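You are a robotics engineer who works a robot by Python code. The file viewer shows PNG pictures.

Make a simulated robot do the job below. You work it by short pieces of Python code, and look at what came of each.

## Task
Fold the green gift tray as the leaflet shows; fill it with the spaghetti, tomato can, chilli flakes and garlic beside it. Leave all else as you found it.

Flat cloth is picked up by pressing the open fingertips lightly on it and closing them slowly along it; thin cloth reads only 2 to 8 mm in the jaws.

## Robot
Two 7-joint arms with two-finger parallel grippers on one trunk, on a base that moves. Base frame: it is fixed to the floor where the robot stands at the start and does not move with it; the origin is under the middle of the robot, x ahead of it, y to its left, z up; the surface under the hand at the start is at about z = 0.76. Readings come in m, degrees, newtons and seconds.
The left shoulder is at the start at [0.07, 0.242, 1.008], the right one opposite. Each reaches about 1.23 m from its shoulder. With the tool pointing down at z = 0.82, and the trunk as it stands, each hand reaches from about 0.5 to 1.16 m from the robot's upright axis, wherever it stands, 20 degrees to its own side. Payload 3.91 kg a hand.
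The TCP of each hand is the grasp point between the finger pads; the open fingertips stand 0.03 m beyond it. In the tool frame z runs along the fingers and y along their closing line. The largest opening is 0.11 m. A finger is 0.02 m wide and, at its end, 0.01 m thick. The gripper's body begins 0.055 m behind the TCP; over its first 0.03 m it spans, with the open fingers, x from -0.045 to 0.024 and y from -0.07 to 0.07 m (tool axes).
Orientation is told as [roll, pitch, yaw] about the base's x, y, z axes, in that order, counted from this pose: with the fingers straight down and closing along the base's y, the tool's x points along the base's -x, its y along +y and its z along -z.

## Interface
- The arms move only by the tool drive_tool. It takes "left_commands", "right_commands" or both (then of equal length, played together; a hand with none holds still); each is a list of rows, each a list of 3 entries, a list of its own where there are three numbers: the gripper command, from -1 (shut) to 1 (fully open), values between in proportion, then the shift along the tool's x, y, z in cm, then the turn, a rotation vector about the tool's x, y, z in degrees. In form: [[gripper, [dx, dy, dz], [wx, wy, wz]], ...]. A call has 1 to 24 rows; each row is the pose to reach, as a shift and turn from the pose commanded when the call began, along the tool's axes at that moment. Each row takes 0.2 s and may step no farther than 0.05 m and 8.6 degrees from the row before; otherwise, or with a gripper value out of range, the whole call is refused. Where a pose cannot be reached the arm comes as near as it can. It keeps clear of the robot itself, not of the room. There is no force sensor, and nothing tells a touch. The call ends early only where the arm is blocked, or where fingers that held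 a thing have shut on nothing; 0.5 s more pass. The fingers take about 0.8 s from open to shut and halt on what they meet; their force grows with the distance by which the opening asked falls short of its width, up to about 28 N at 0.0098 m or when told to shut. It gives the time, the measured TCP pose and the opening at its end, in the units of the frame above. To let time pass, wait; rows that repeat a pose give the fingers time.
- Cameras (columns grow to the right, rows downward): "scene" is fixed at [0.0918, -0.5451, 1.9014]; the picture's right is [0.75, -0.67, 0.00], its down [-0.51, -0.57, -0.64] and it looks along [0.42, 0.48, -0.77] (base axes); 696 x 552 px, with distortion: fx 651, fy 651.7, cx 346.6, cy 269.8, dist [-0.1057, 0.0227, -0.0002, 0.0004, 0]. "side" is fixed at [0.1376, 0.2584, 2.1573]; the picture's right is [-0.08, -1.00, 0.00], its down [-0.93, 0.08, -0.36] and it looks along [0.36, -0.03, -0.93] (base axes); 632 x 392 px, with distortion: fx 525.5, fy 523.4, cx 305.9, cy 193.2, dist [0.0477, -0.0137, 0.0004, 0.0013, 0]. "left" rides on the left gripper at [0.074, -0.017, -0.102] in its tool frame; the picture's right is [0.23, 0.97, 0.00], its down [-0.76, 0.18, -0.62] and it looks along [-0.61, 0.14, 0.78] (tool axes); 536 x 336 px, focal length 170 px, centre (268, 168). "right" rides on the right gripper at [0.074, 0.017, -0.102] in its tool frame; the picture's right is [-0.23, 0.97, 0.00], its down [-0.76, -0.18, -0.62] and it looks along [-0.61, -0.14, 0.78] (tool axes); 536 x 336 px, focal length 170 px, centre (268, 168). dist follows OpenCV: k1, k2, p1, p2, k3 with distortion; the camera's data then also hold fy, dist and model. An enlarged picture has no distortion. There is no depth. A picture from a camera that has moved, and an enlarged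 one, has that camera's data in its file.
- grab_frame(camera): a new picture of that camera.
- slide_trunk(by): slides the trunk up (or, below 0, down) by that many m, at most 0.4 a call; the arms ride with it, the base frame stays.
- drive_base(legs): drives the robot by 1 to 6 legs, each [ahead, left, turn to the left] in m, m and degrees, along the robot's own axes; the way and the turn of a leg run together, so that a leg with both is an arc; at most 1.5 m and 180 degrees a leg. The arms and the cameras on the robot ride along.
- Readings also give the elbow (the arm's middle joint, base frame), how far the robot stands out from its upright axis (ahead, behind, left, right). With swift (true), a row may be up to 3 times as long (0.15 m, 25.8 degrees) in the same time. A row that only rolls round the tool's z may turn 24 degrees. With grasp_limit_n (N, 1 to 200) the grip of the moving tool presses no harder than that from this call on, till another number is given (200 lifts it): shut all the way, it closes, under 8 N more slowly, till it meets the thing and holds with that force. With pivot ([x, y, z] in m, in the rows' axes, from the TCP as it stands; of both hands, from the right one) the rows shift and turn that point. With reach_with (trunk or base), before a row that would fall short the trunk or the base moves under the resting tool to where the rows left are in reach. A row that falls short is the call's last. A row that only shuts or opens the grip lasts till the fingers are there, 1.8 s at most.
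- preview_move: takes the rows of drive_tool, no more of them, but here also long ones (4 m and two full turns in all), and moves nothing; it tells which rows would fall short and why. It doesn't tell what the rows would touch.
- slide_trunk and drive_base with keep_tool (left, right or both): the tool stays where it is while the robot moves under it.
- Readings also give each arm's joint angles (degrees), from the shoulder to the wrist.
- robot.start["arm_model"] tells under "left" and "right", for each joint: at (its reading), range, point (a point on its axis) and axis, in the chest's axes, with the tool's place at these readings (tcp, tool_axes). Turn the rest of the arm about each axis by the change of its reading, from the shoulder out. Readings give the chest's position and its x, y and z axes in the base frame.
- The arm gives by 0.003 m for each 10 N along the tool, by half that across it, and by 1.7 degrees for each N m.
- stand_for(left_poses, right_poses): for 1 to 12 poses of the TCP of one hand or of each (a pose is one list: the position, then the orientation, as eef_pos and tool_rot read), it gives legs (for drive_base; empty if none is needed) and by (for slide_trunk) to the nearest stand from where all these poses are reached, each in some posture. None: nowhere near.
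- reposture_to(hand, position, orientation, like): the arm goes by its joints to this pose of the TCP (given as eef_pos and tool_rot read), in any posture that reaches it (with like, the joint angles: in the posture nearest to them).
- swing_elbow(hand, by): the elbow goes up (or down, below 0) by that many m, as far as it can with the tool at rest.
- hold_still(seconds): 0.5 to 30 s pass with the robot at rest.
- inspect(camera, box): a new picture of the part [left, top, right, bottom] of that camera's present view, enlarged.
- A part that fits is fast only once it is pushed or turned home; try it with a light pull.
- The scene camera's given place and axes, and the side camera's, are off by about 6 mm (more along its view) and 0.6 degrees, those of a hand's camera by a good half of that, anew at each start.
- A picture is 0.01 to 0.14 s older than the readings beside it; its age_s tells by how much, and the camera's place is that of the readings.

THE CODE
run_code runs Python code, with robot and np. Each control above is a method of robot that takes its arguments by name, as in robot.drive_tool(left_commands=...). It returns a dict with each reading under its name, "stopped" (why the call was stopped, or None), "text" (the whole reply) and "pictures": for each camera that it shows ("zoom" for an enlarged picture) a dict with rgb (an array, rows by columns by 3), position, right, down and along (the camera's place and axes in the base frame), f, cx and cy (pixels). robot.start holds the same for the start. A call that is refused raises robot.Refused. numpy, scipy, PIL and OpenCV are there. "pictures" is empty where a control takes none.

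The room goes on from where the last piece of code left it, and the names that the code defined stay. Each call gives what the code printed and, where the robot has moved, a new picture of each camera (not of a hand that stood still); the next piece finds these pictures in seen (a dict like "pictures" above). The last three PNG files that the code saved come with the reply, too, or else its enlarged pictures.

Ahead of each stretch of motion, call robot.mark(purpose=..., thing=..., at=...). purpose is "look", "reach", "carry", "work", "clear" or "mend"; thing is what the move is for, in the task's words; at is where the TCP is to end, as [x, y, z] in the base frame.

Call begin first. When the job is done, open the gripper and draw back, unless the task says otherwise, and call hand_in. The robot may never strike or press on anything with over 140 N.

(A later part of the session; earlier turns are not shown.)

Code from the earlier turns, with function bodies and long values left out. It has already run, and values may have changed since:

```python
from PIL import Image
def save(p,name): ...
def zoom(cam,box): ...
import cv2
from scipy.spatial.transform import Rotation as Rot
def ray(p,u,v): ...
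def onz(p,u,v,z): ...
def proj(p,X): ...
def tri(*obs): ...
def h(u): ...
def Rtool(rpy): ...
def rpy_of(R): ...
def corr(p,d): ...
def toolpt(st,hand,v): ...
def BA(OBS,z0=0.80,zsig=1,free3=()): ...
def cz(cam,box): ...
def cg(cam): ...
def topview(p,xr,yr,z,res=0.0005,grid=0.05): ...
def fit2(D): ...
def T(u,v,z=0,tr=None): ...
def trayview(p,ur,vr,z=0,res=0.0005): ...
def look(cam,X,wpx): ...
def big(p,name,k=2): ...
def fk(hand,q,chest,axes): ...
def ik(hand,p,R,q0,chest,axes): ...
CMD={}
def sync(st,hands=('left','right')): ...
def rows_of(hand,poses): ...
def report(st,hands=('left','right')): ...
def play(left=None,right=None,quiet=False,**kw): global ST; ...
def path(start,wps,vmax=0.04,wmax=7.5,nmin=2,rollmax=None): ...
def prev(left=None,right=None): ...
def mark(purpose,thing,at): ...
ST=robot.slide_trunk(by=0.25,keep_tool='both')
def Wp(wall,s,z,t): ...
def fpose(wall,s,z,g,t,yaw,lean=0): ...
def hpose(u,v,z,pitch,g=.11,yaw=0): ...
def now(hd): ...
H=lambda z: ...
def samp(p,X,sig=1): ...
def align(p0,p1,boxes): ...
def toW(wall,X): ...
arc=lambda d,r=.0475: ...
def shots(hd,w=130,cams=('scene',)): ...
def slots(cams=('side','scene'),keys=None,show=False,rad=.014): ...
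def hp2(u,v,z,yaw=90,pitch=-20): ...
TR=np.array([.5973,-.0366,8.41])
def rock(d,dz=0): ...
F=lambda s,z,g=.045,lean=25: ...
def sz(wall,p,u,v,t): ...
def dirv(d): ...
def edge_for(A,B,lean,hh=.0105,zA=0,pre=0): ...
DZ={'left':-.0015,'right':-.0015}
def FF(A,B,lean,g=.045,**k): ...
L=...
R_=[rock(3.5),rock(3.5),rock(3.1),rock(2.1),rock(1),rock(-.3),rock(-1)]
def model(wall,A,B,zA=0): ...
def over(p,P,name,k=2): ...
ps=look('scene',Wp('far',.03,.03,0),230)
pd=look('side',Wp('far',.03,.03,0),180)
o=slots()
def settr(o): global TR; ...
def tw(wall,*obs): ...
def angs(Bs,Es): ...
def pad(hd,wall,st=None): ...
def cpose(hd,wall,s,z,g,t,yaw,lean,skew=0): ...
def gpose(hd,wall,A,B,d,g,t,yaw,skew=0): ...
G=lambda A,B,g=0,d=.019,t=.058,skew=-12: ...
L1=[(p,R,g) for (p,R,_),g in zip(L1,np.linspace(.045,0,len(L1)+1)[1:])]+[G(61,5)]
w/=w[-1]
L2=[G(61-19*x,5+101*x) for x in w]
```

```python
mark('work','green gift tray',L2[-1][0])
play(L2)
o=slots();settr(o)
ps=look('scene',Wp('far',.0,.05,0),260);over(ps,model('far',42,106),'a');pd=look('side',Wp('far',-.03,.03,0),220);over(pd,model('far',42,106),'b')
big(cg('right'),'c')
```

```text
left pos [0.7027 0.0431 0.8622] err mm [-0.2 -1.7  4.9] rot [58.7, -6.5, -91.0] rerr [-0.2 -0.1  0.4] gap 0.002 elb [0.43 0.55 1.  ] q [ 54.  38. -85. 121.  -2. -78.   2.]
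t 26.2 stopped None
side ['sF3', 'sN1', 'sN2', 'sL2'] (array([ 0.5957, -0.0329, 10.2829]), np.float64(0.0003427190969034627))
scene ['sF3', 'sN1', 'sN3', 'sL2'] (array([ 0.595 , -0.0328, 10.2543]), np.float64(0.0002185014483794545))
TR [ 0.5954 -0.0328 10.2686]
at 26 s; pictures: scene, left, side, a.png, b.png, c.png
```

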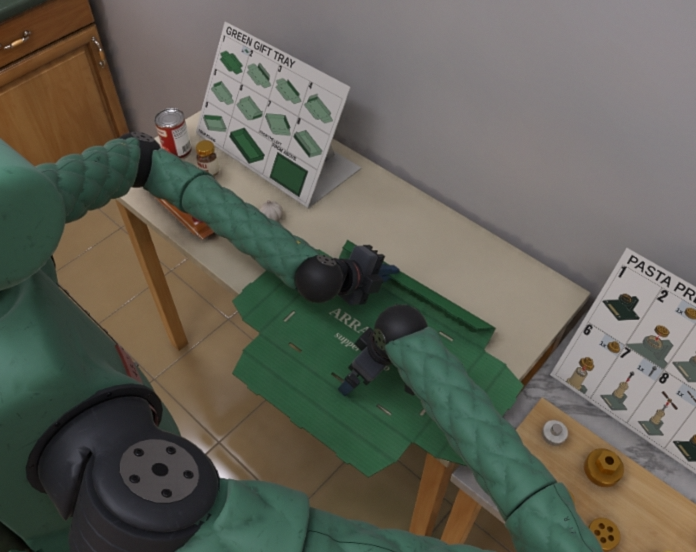

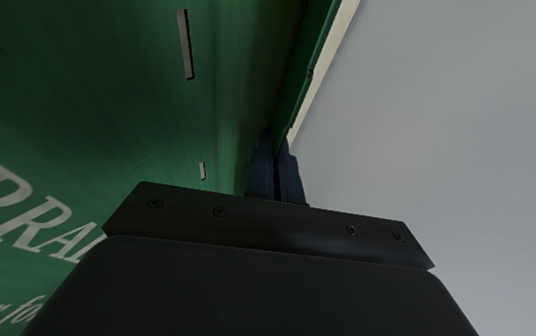

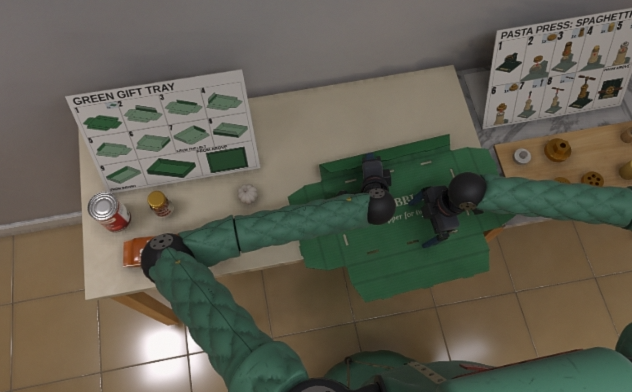

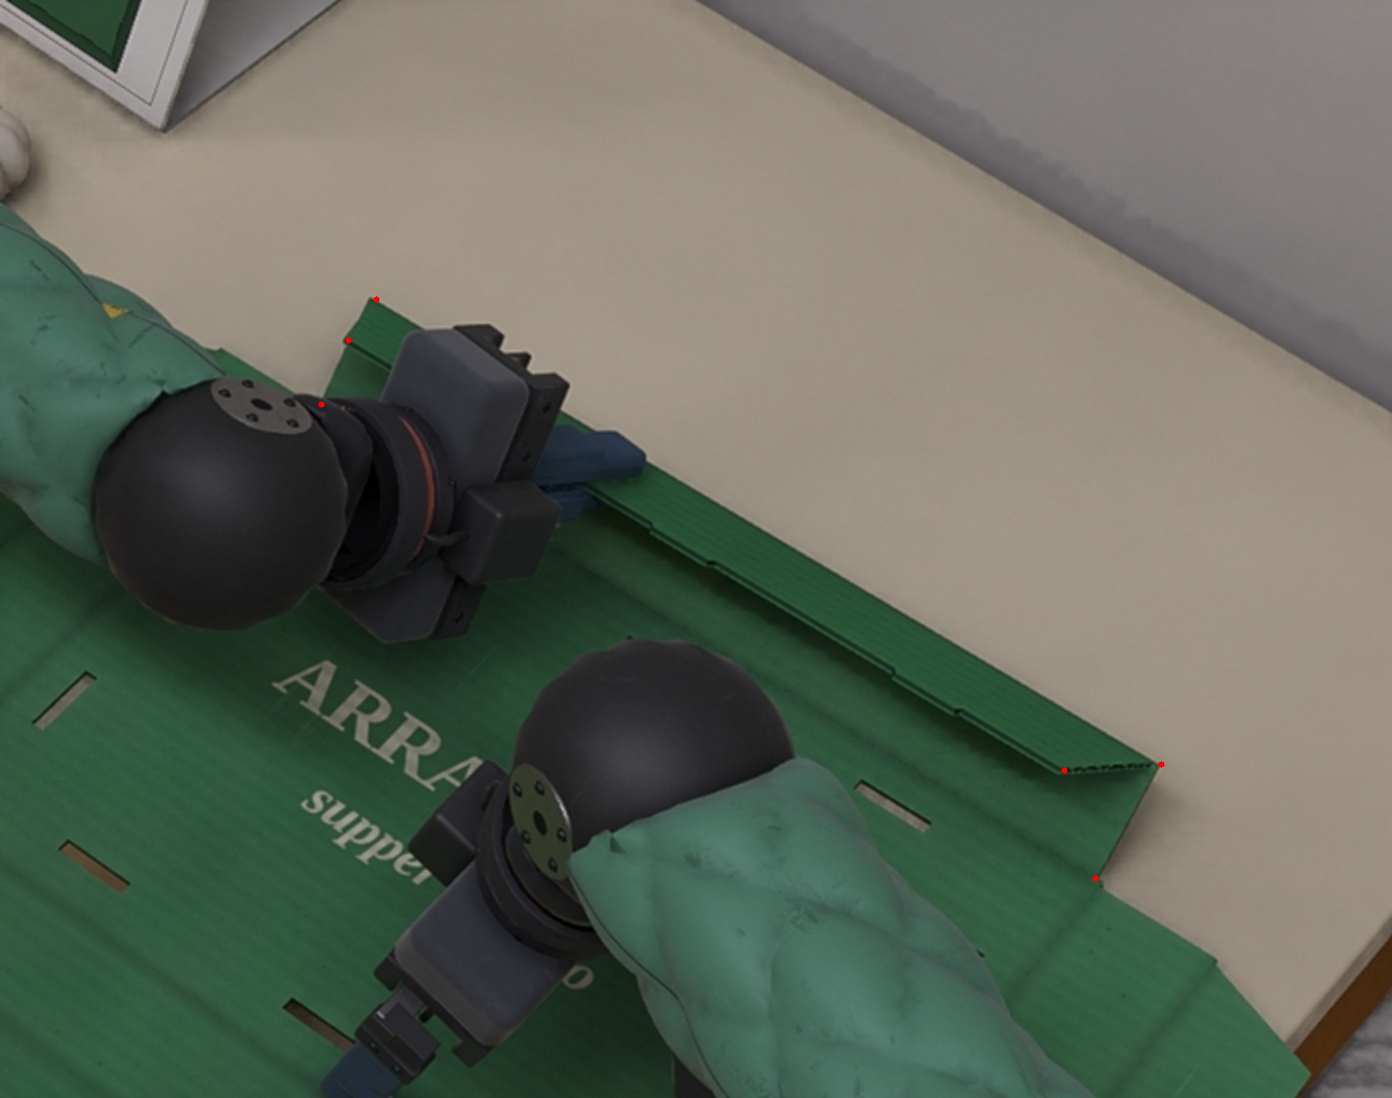

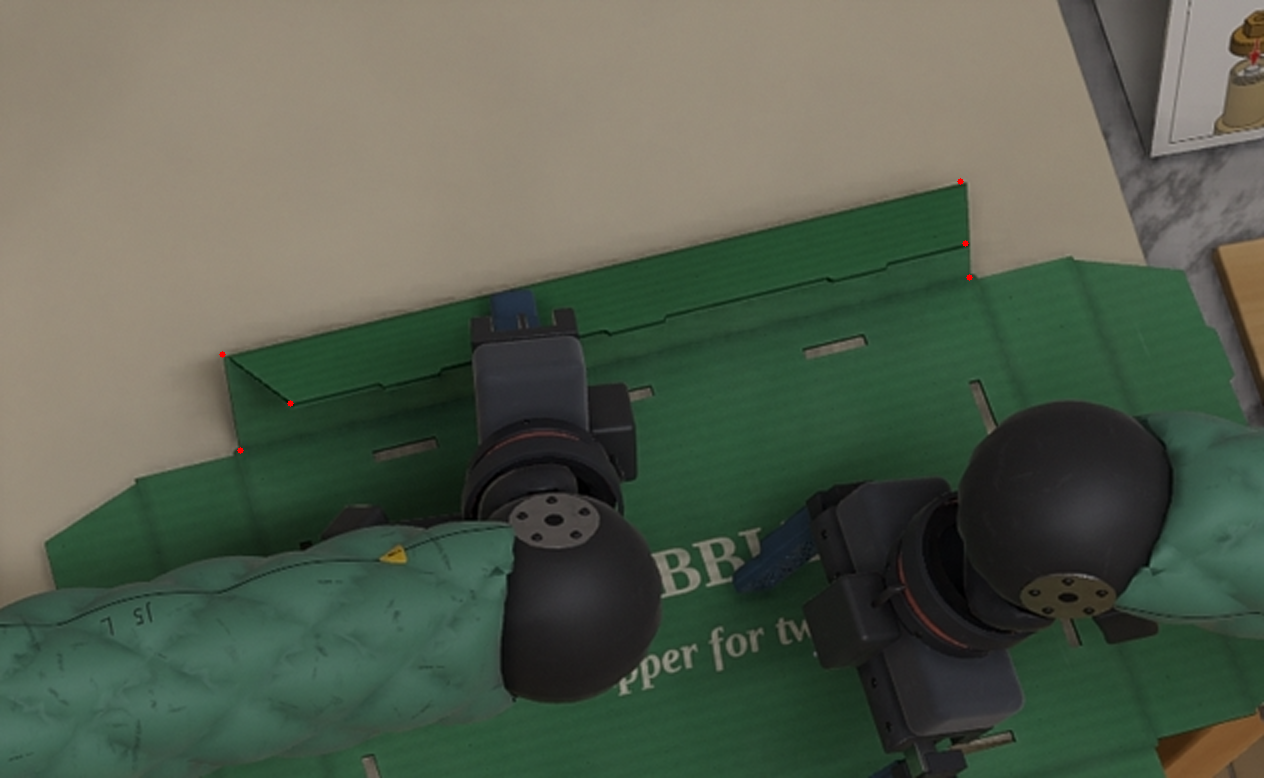

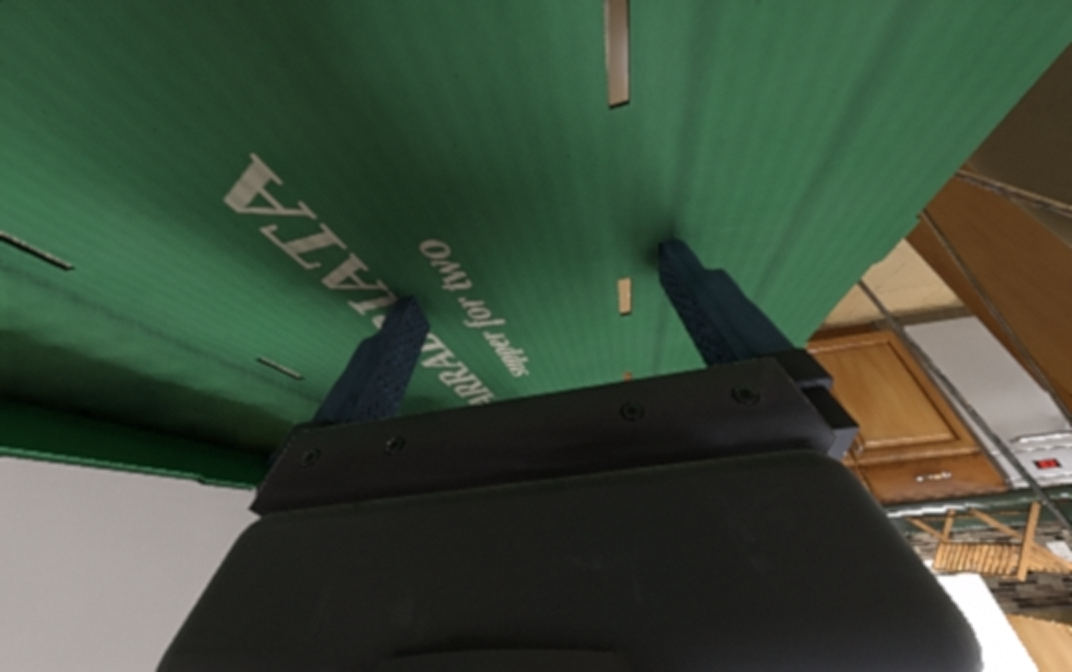

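```python
C=lambda s,z,g,lean,t=.05,skew=0: cpose('left','far',s,z,g,t,-90,lean,skew)
print(toW('far',CMD['left'][0]+CMD['left'][1]@[0,0,.03]))
p,R,_=CMD['left']
L=[(p+R@[0,.002,0],R,.014),(p+R@[0,.004,-.002],R,.026)]
L+=path(L[-1],[C(-.006,.072,.03,-50,skew=-9),C(-.010,.094,.036,-32,skew=-5)])
mark('work','green gift tray',L[-1][0])
play(L)
o=slots();settr(o)
ps=look('scene',Wp('far',.0,.05,0),260);over(ps,model('far',42,90),'a');pd=look('side',Wp('far',-.03,.03,0),220);over(pd,model('far',42,90),'b')
```

```text
[0.0194 0.0425 0.0504]
left pos [0.6815 0.0368 0.9196] err mm [-2.1  0.2  2.6] rot [32.2, -4.1, -82.5] rerr [ 0.2 -0.1 -0.1] gap 0.0352 elb [0.47 0.52 1.02] q [ 58.  35. -76. 122.  33. -94.  -3.]
t 28.7 stopped None
side ['sF3', 'sN1', 'sN2', 'sL2'] (array([ 0.5956, -0.033 , 10.2905]), np.float64(0.00037525740129353))
scene ['sF3', 'sN1', 'sN3', 'sL1', 'sL2'] (array([ 0.5951, -0.0327, 10.236 ]), np.float64(0.0005179193933768644))
TR [ 0.5953 -0.0328 10.2632]
at 29 s; pictures: scene, left, side, a.png, b.png
```

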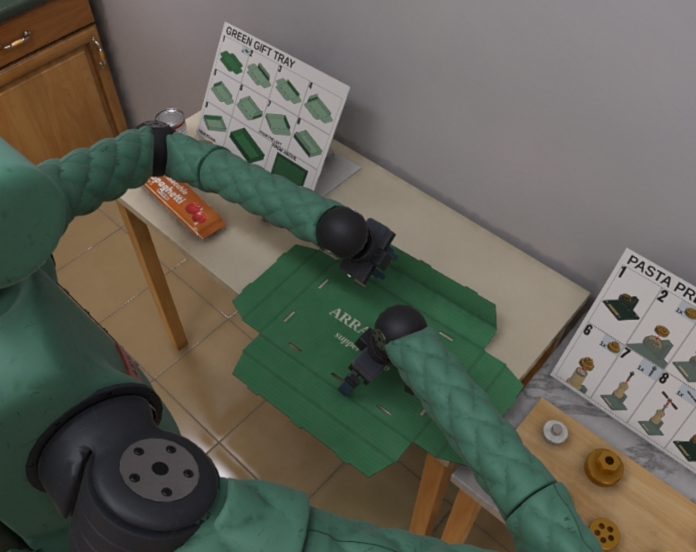

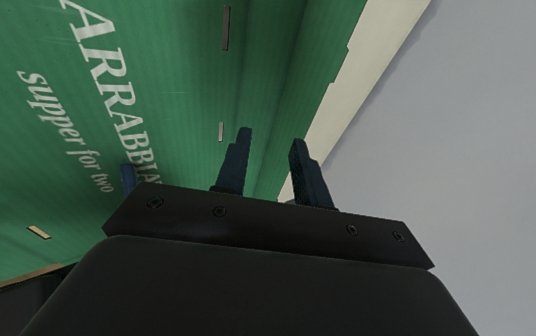

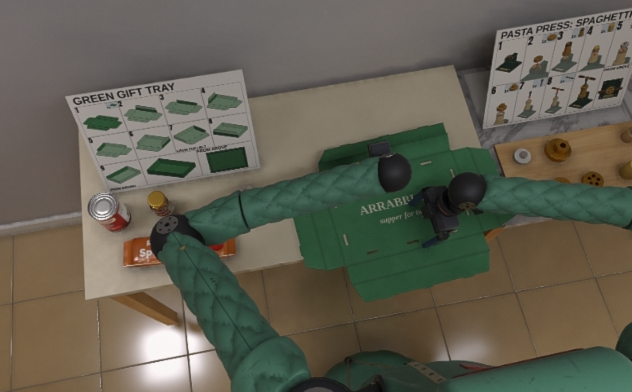

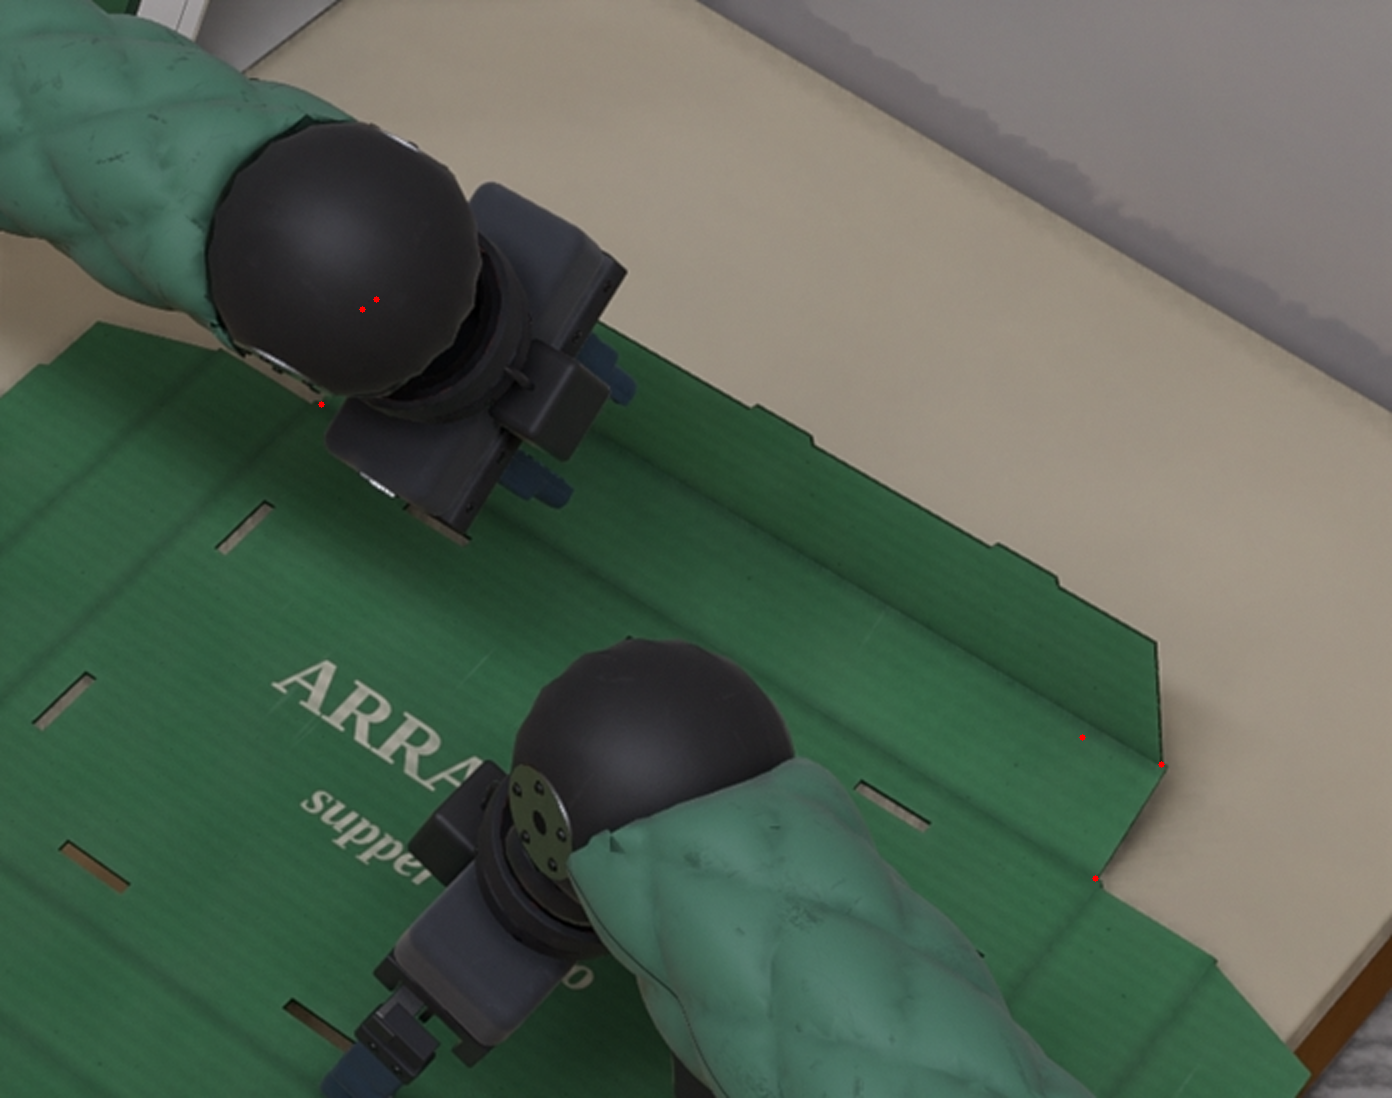

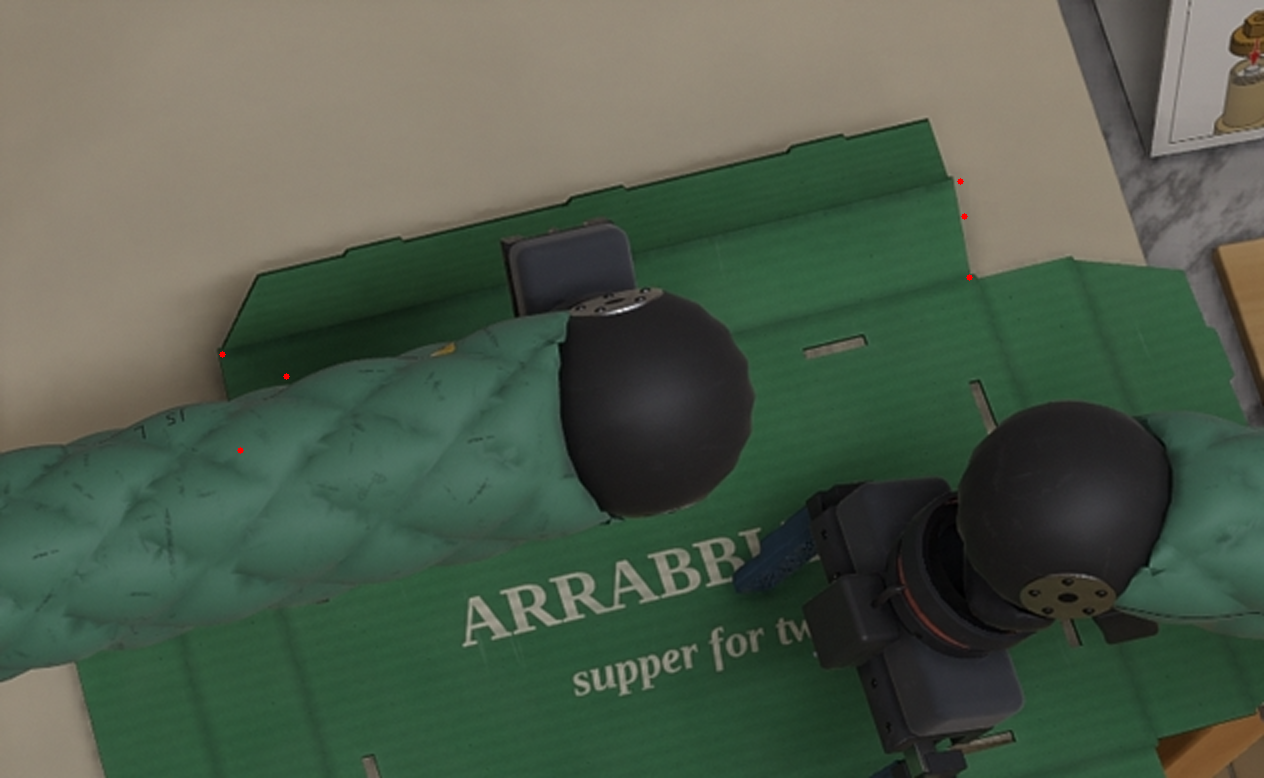

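```python
angs([tw('far',(ps,1166,769),(pd,952,177))],[tw('far',(ps,1155,644),(pd,928,122))])
```

```text
B [array([ 0.0439,  0.0234, -0.1881])] E [array([ 0.0544,  0.0728, -0.1668])] thA 28.1 thB 49.9 len 0.049765928667194516 0.050465651929637645
at 29 s; pictures: none, as the robot has not moved
```

```python
# pose by the inner finger's pad edge
def ipose(hd,wall,s,z,g,t,yaw,lean=0):
    c=np.array([s,z])+g/2*dirv(-lean); return cpose(hd,wall,c[0],c[1],g,t,yaw,lean)
I=lambda s,z,g=.05,lean=0,t=.035: ipose('left','far',s,z,g,t,-90,lean)
L=path(CMD['left'],[I(.035,.088,.045,-14,.04),I(.070,.083,lean=-5),I(.073,.068,lean=-2),I(.068,.059)],vmax=.03)+[I(.058,.061),I(.045,.065),I(.032,.067),I(.021,.067),I(.014,.066)]
mark('work','green gift tray',L[-1][0])
play(L)
def views(wall,A,B,w1=260,w2=220):
    global ps,pd
    ps=look('scene',Wp(wall,.0,.05,0),w1);over(ps,model(wall,A,B),'a');pd=look('side',Wp(wall,-.0,.03,0),w2);over(pd,model(wall,A,B),'b')
settr(slots());views('far',55,80)
```

```text
left pos [0.7486 0.0287 0.8974] err mm [-1.9 -2.1  3.7] rot [0.2, 0.2, -79.7] rerr [ 0.2 -0.2  0. ] gap 0.0498 elb [0.5  0.46 1.02] q [  60.   28.  -69.  101.   64. -100.  -14.]
t 31.5 stopped None
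side ['sF1', 'sF2', 'sF3', 'sN1', 'sN2', 'sL1', 'sL2'] (array([ 0.5955, -0.0329, 10.3578]), np.float64(0.00038492672180448495))
scene ['sF1', 'sF3', 'sN1', 'sN3', 'sL1', 'sL2'] (array([ 0.5948, -0.0328, 10.3127]), np.float64(0.0002716885290623833))
TR [ 0.5951 -0.0328 10.3353]
at 31 s; pictures: scene, left, side, a.png, b.png
```

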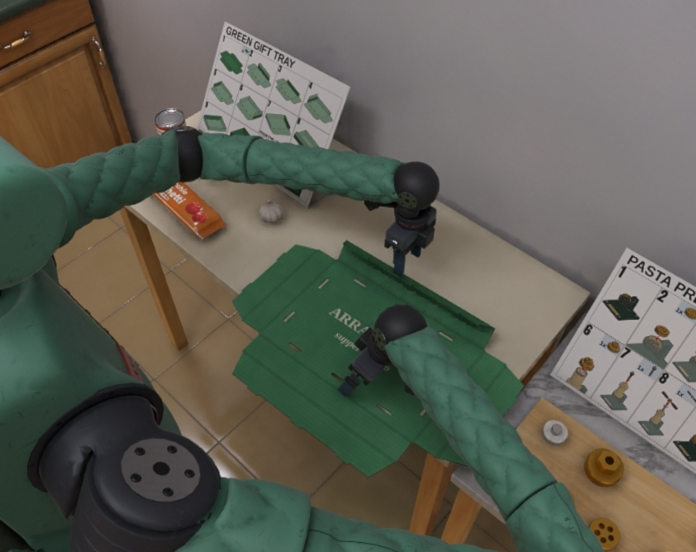

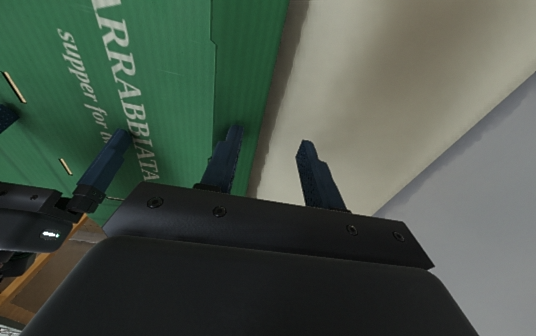

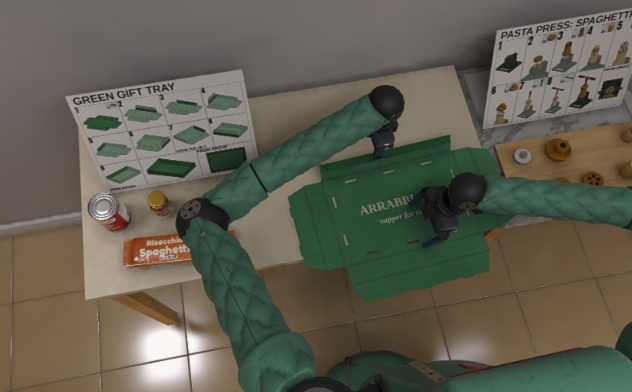

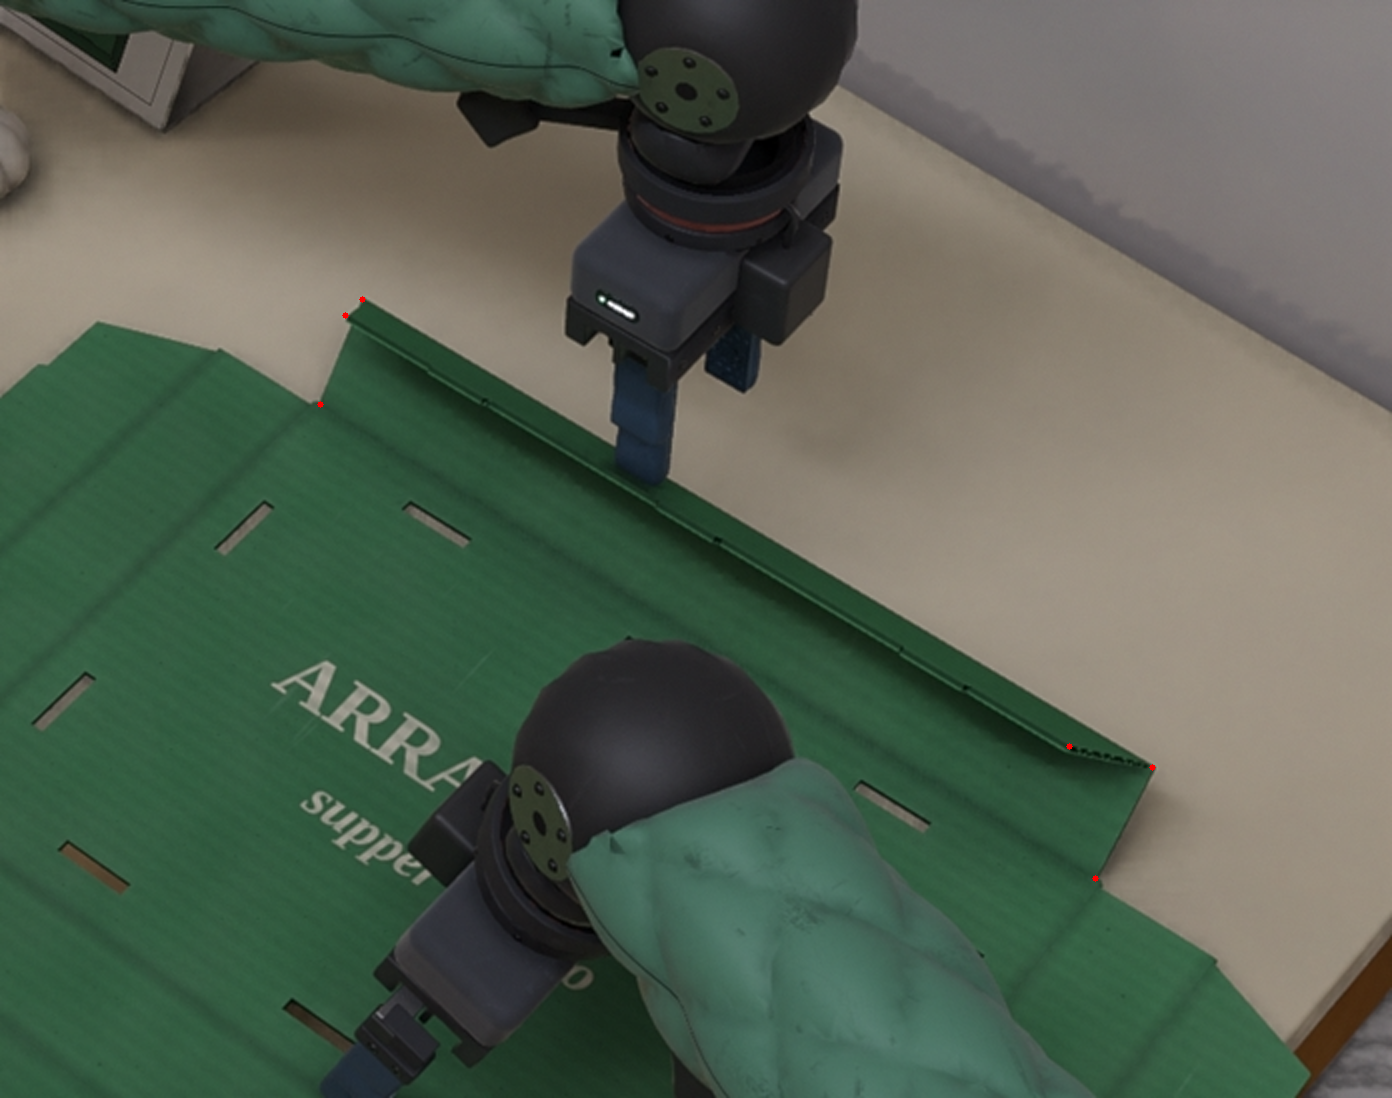

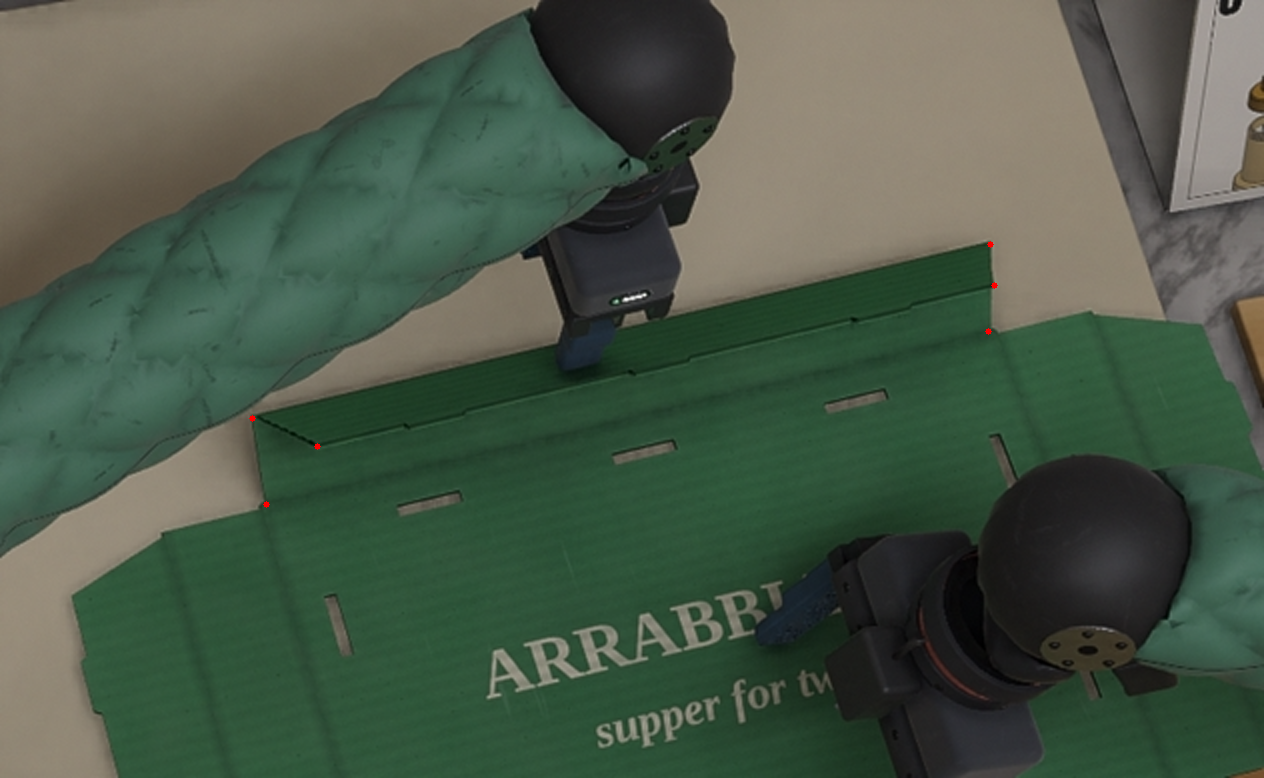

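```python
DZ['left']=-.002
L=[I(.004,.063),I(-.007,.057),I(-.015,.049),I(-.021,.040,.048),I(-.025,.032,.042),I(-.026,.025,.036),I(-.024,.019,.031),I(-.021,.015,.027)]
mark('work','green gift tray',L[-1][0])
play(L)
settr(slots());views('far',85,148,w1=240);pad('left','far')
big(cg('left'),'c')
```

```text
left pos [0.7038 0.022  0.8454] err mm [-0.7 -0.7  3.2] rot [-0.1, -0.2, -79.7] rerr [-0.2  0.1 -0. ] gap 0.0285 elb [0.48 0.47 0.99] q [ 56.  29. -71. 104.  61. -97. -11.]
t 33.5 stopped None
side ['sN1', 'sN2', 'sL1', 'sL2'] (array([ 0.5954, -0.0328, 10.3525]), np.float64(0.00035667862988360277))
scene ['sN1', 'sN3', 'sL1', 'sL2'] (array([ 0.5946, -0.0327, 10.3305]), np.float64(0.00010888876065118236))
TR [ 0.595  -0.0328 10.3415]
pad edges [array([0.0055, 0.0163, 0.0337]), array([-0.023 ,  0.0163,  0.0337])]
at 34 s; pictures: scene, left, side, a.png, b.png, c.png
```

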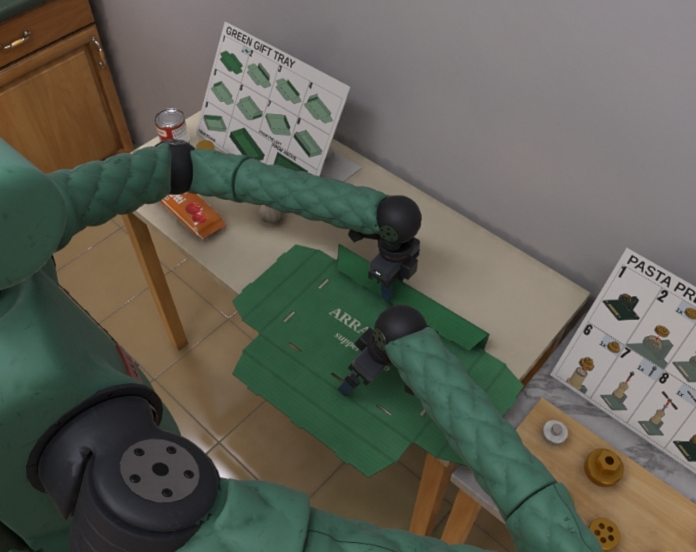

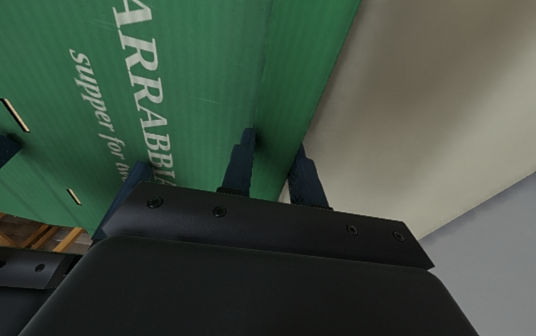

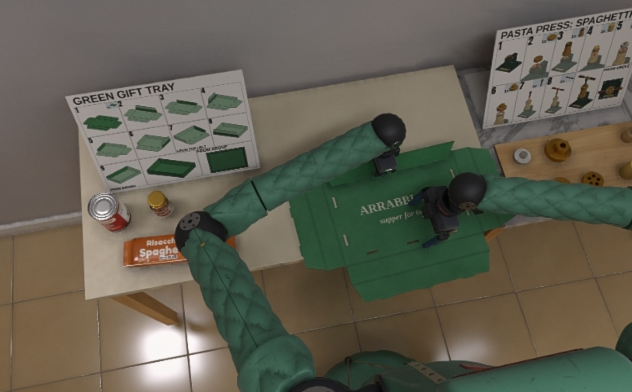

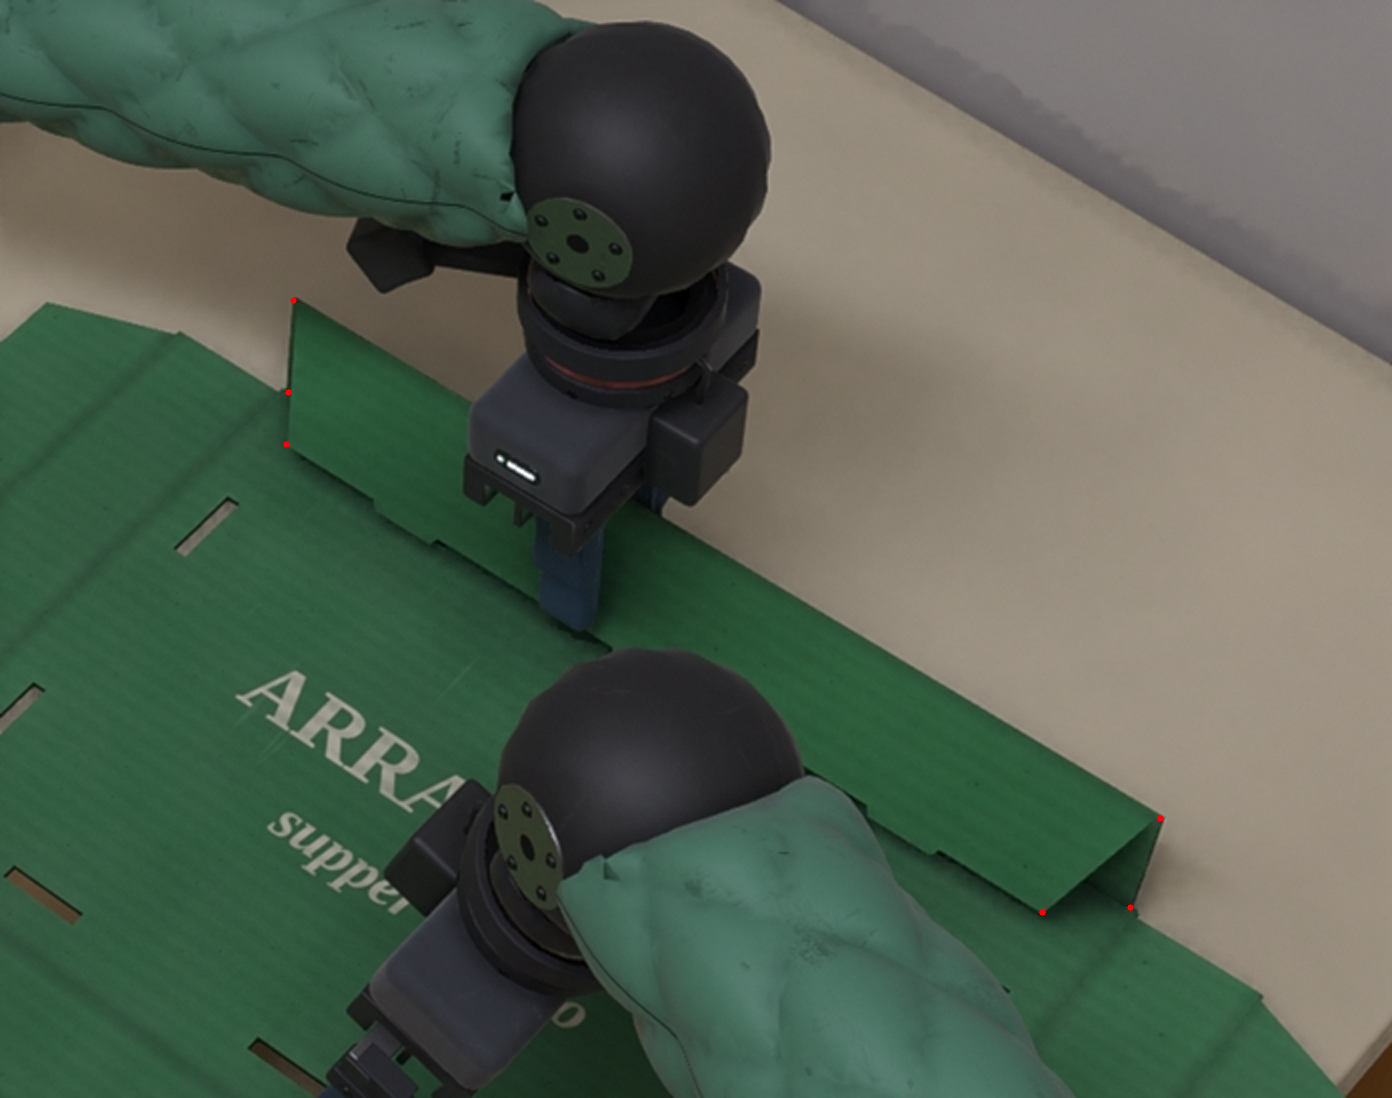

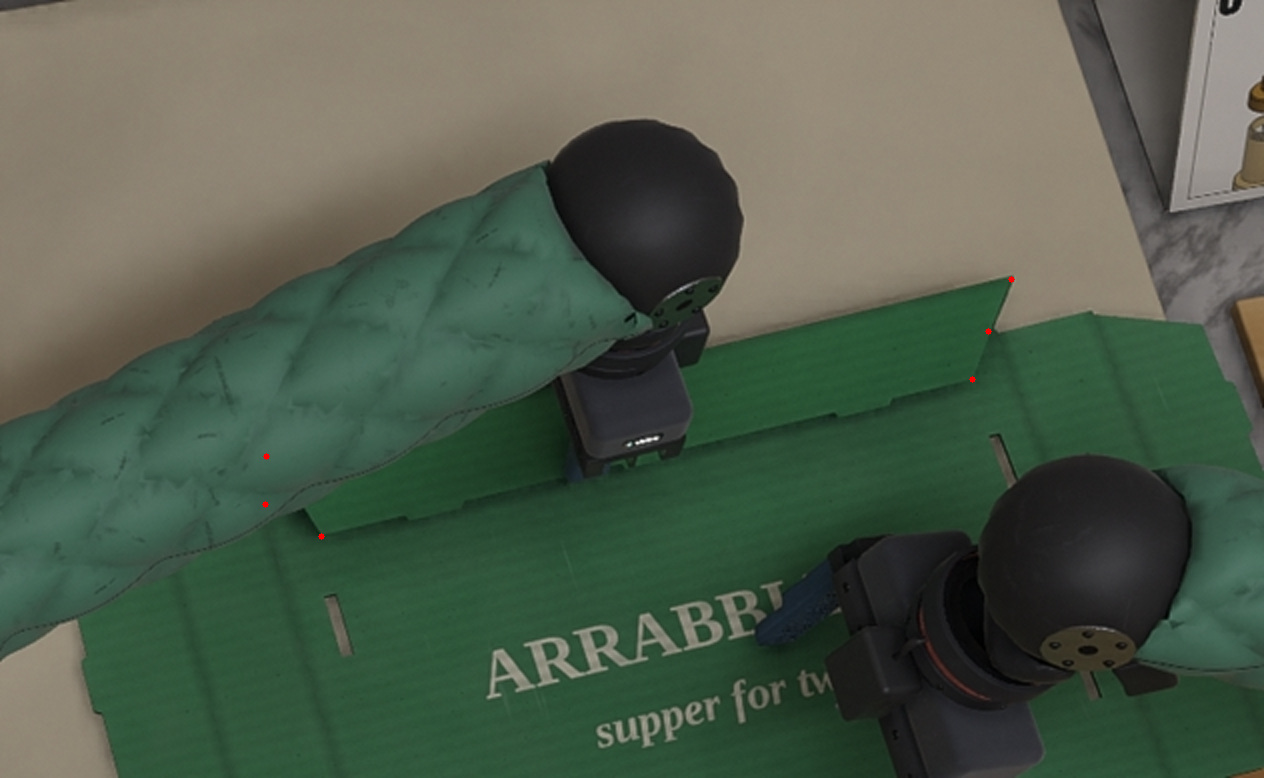

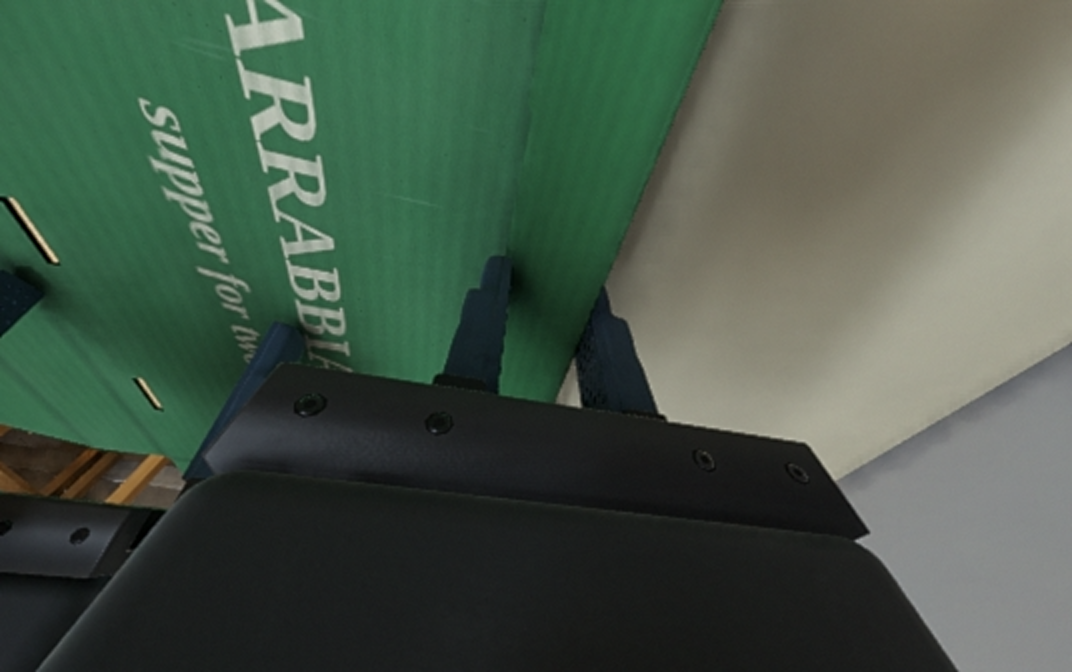

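```python
L=[I(-.0165,.013,.021),I(-.014,.011,.015)]
mark('work','green gift tray',L[-1][0])
play(L)
settr(slots());pad('left','far')
ps=look('scene',Wp('far',-.01,.02,-.14),116);over(ps,model('far',90,158),'a')
big(look('right',Wp('far',-.02,.0,-.08),120),'b');big(look('scene',Wp('far',-.01,.02,.11),116),'c')
```

```text
left pos [0.7051 0.0219 0.8432] err mm [-0.2 -1.   5. ] rot [-0.4, -0.1, -79.8] rerr [-0.2  0.4 -0.1] gap 0.0197 elb [0.48 0.48 0.99] q [ 56.  29. -71. 104.  62. -97. -12.]
t 34.4 stopped None
side ['sN1', 'sN2', 'sL1', 'sL2'] (array([ 0.5954, -0.0329, 10.3615]), np.float64(0.000424523723439138))
scene ['sN1', 'sN3', 'sL1', 'sL2'] (array([ 0.5947, -0.0327, 10.3452]), np.float64(0.000117142291904071))
TR [ 0.5951 -0.0328 10.3533]
pad edges [array([0.0032, 0.0136, 0.0335]), array([-0.0165,  0.0137,  0.0335])]
at 34 s; pictures: scene, left, side, a.png, b.png, c.png
```

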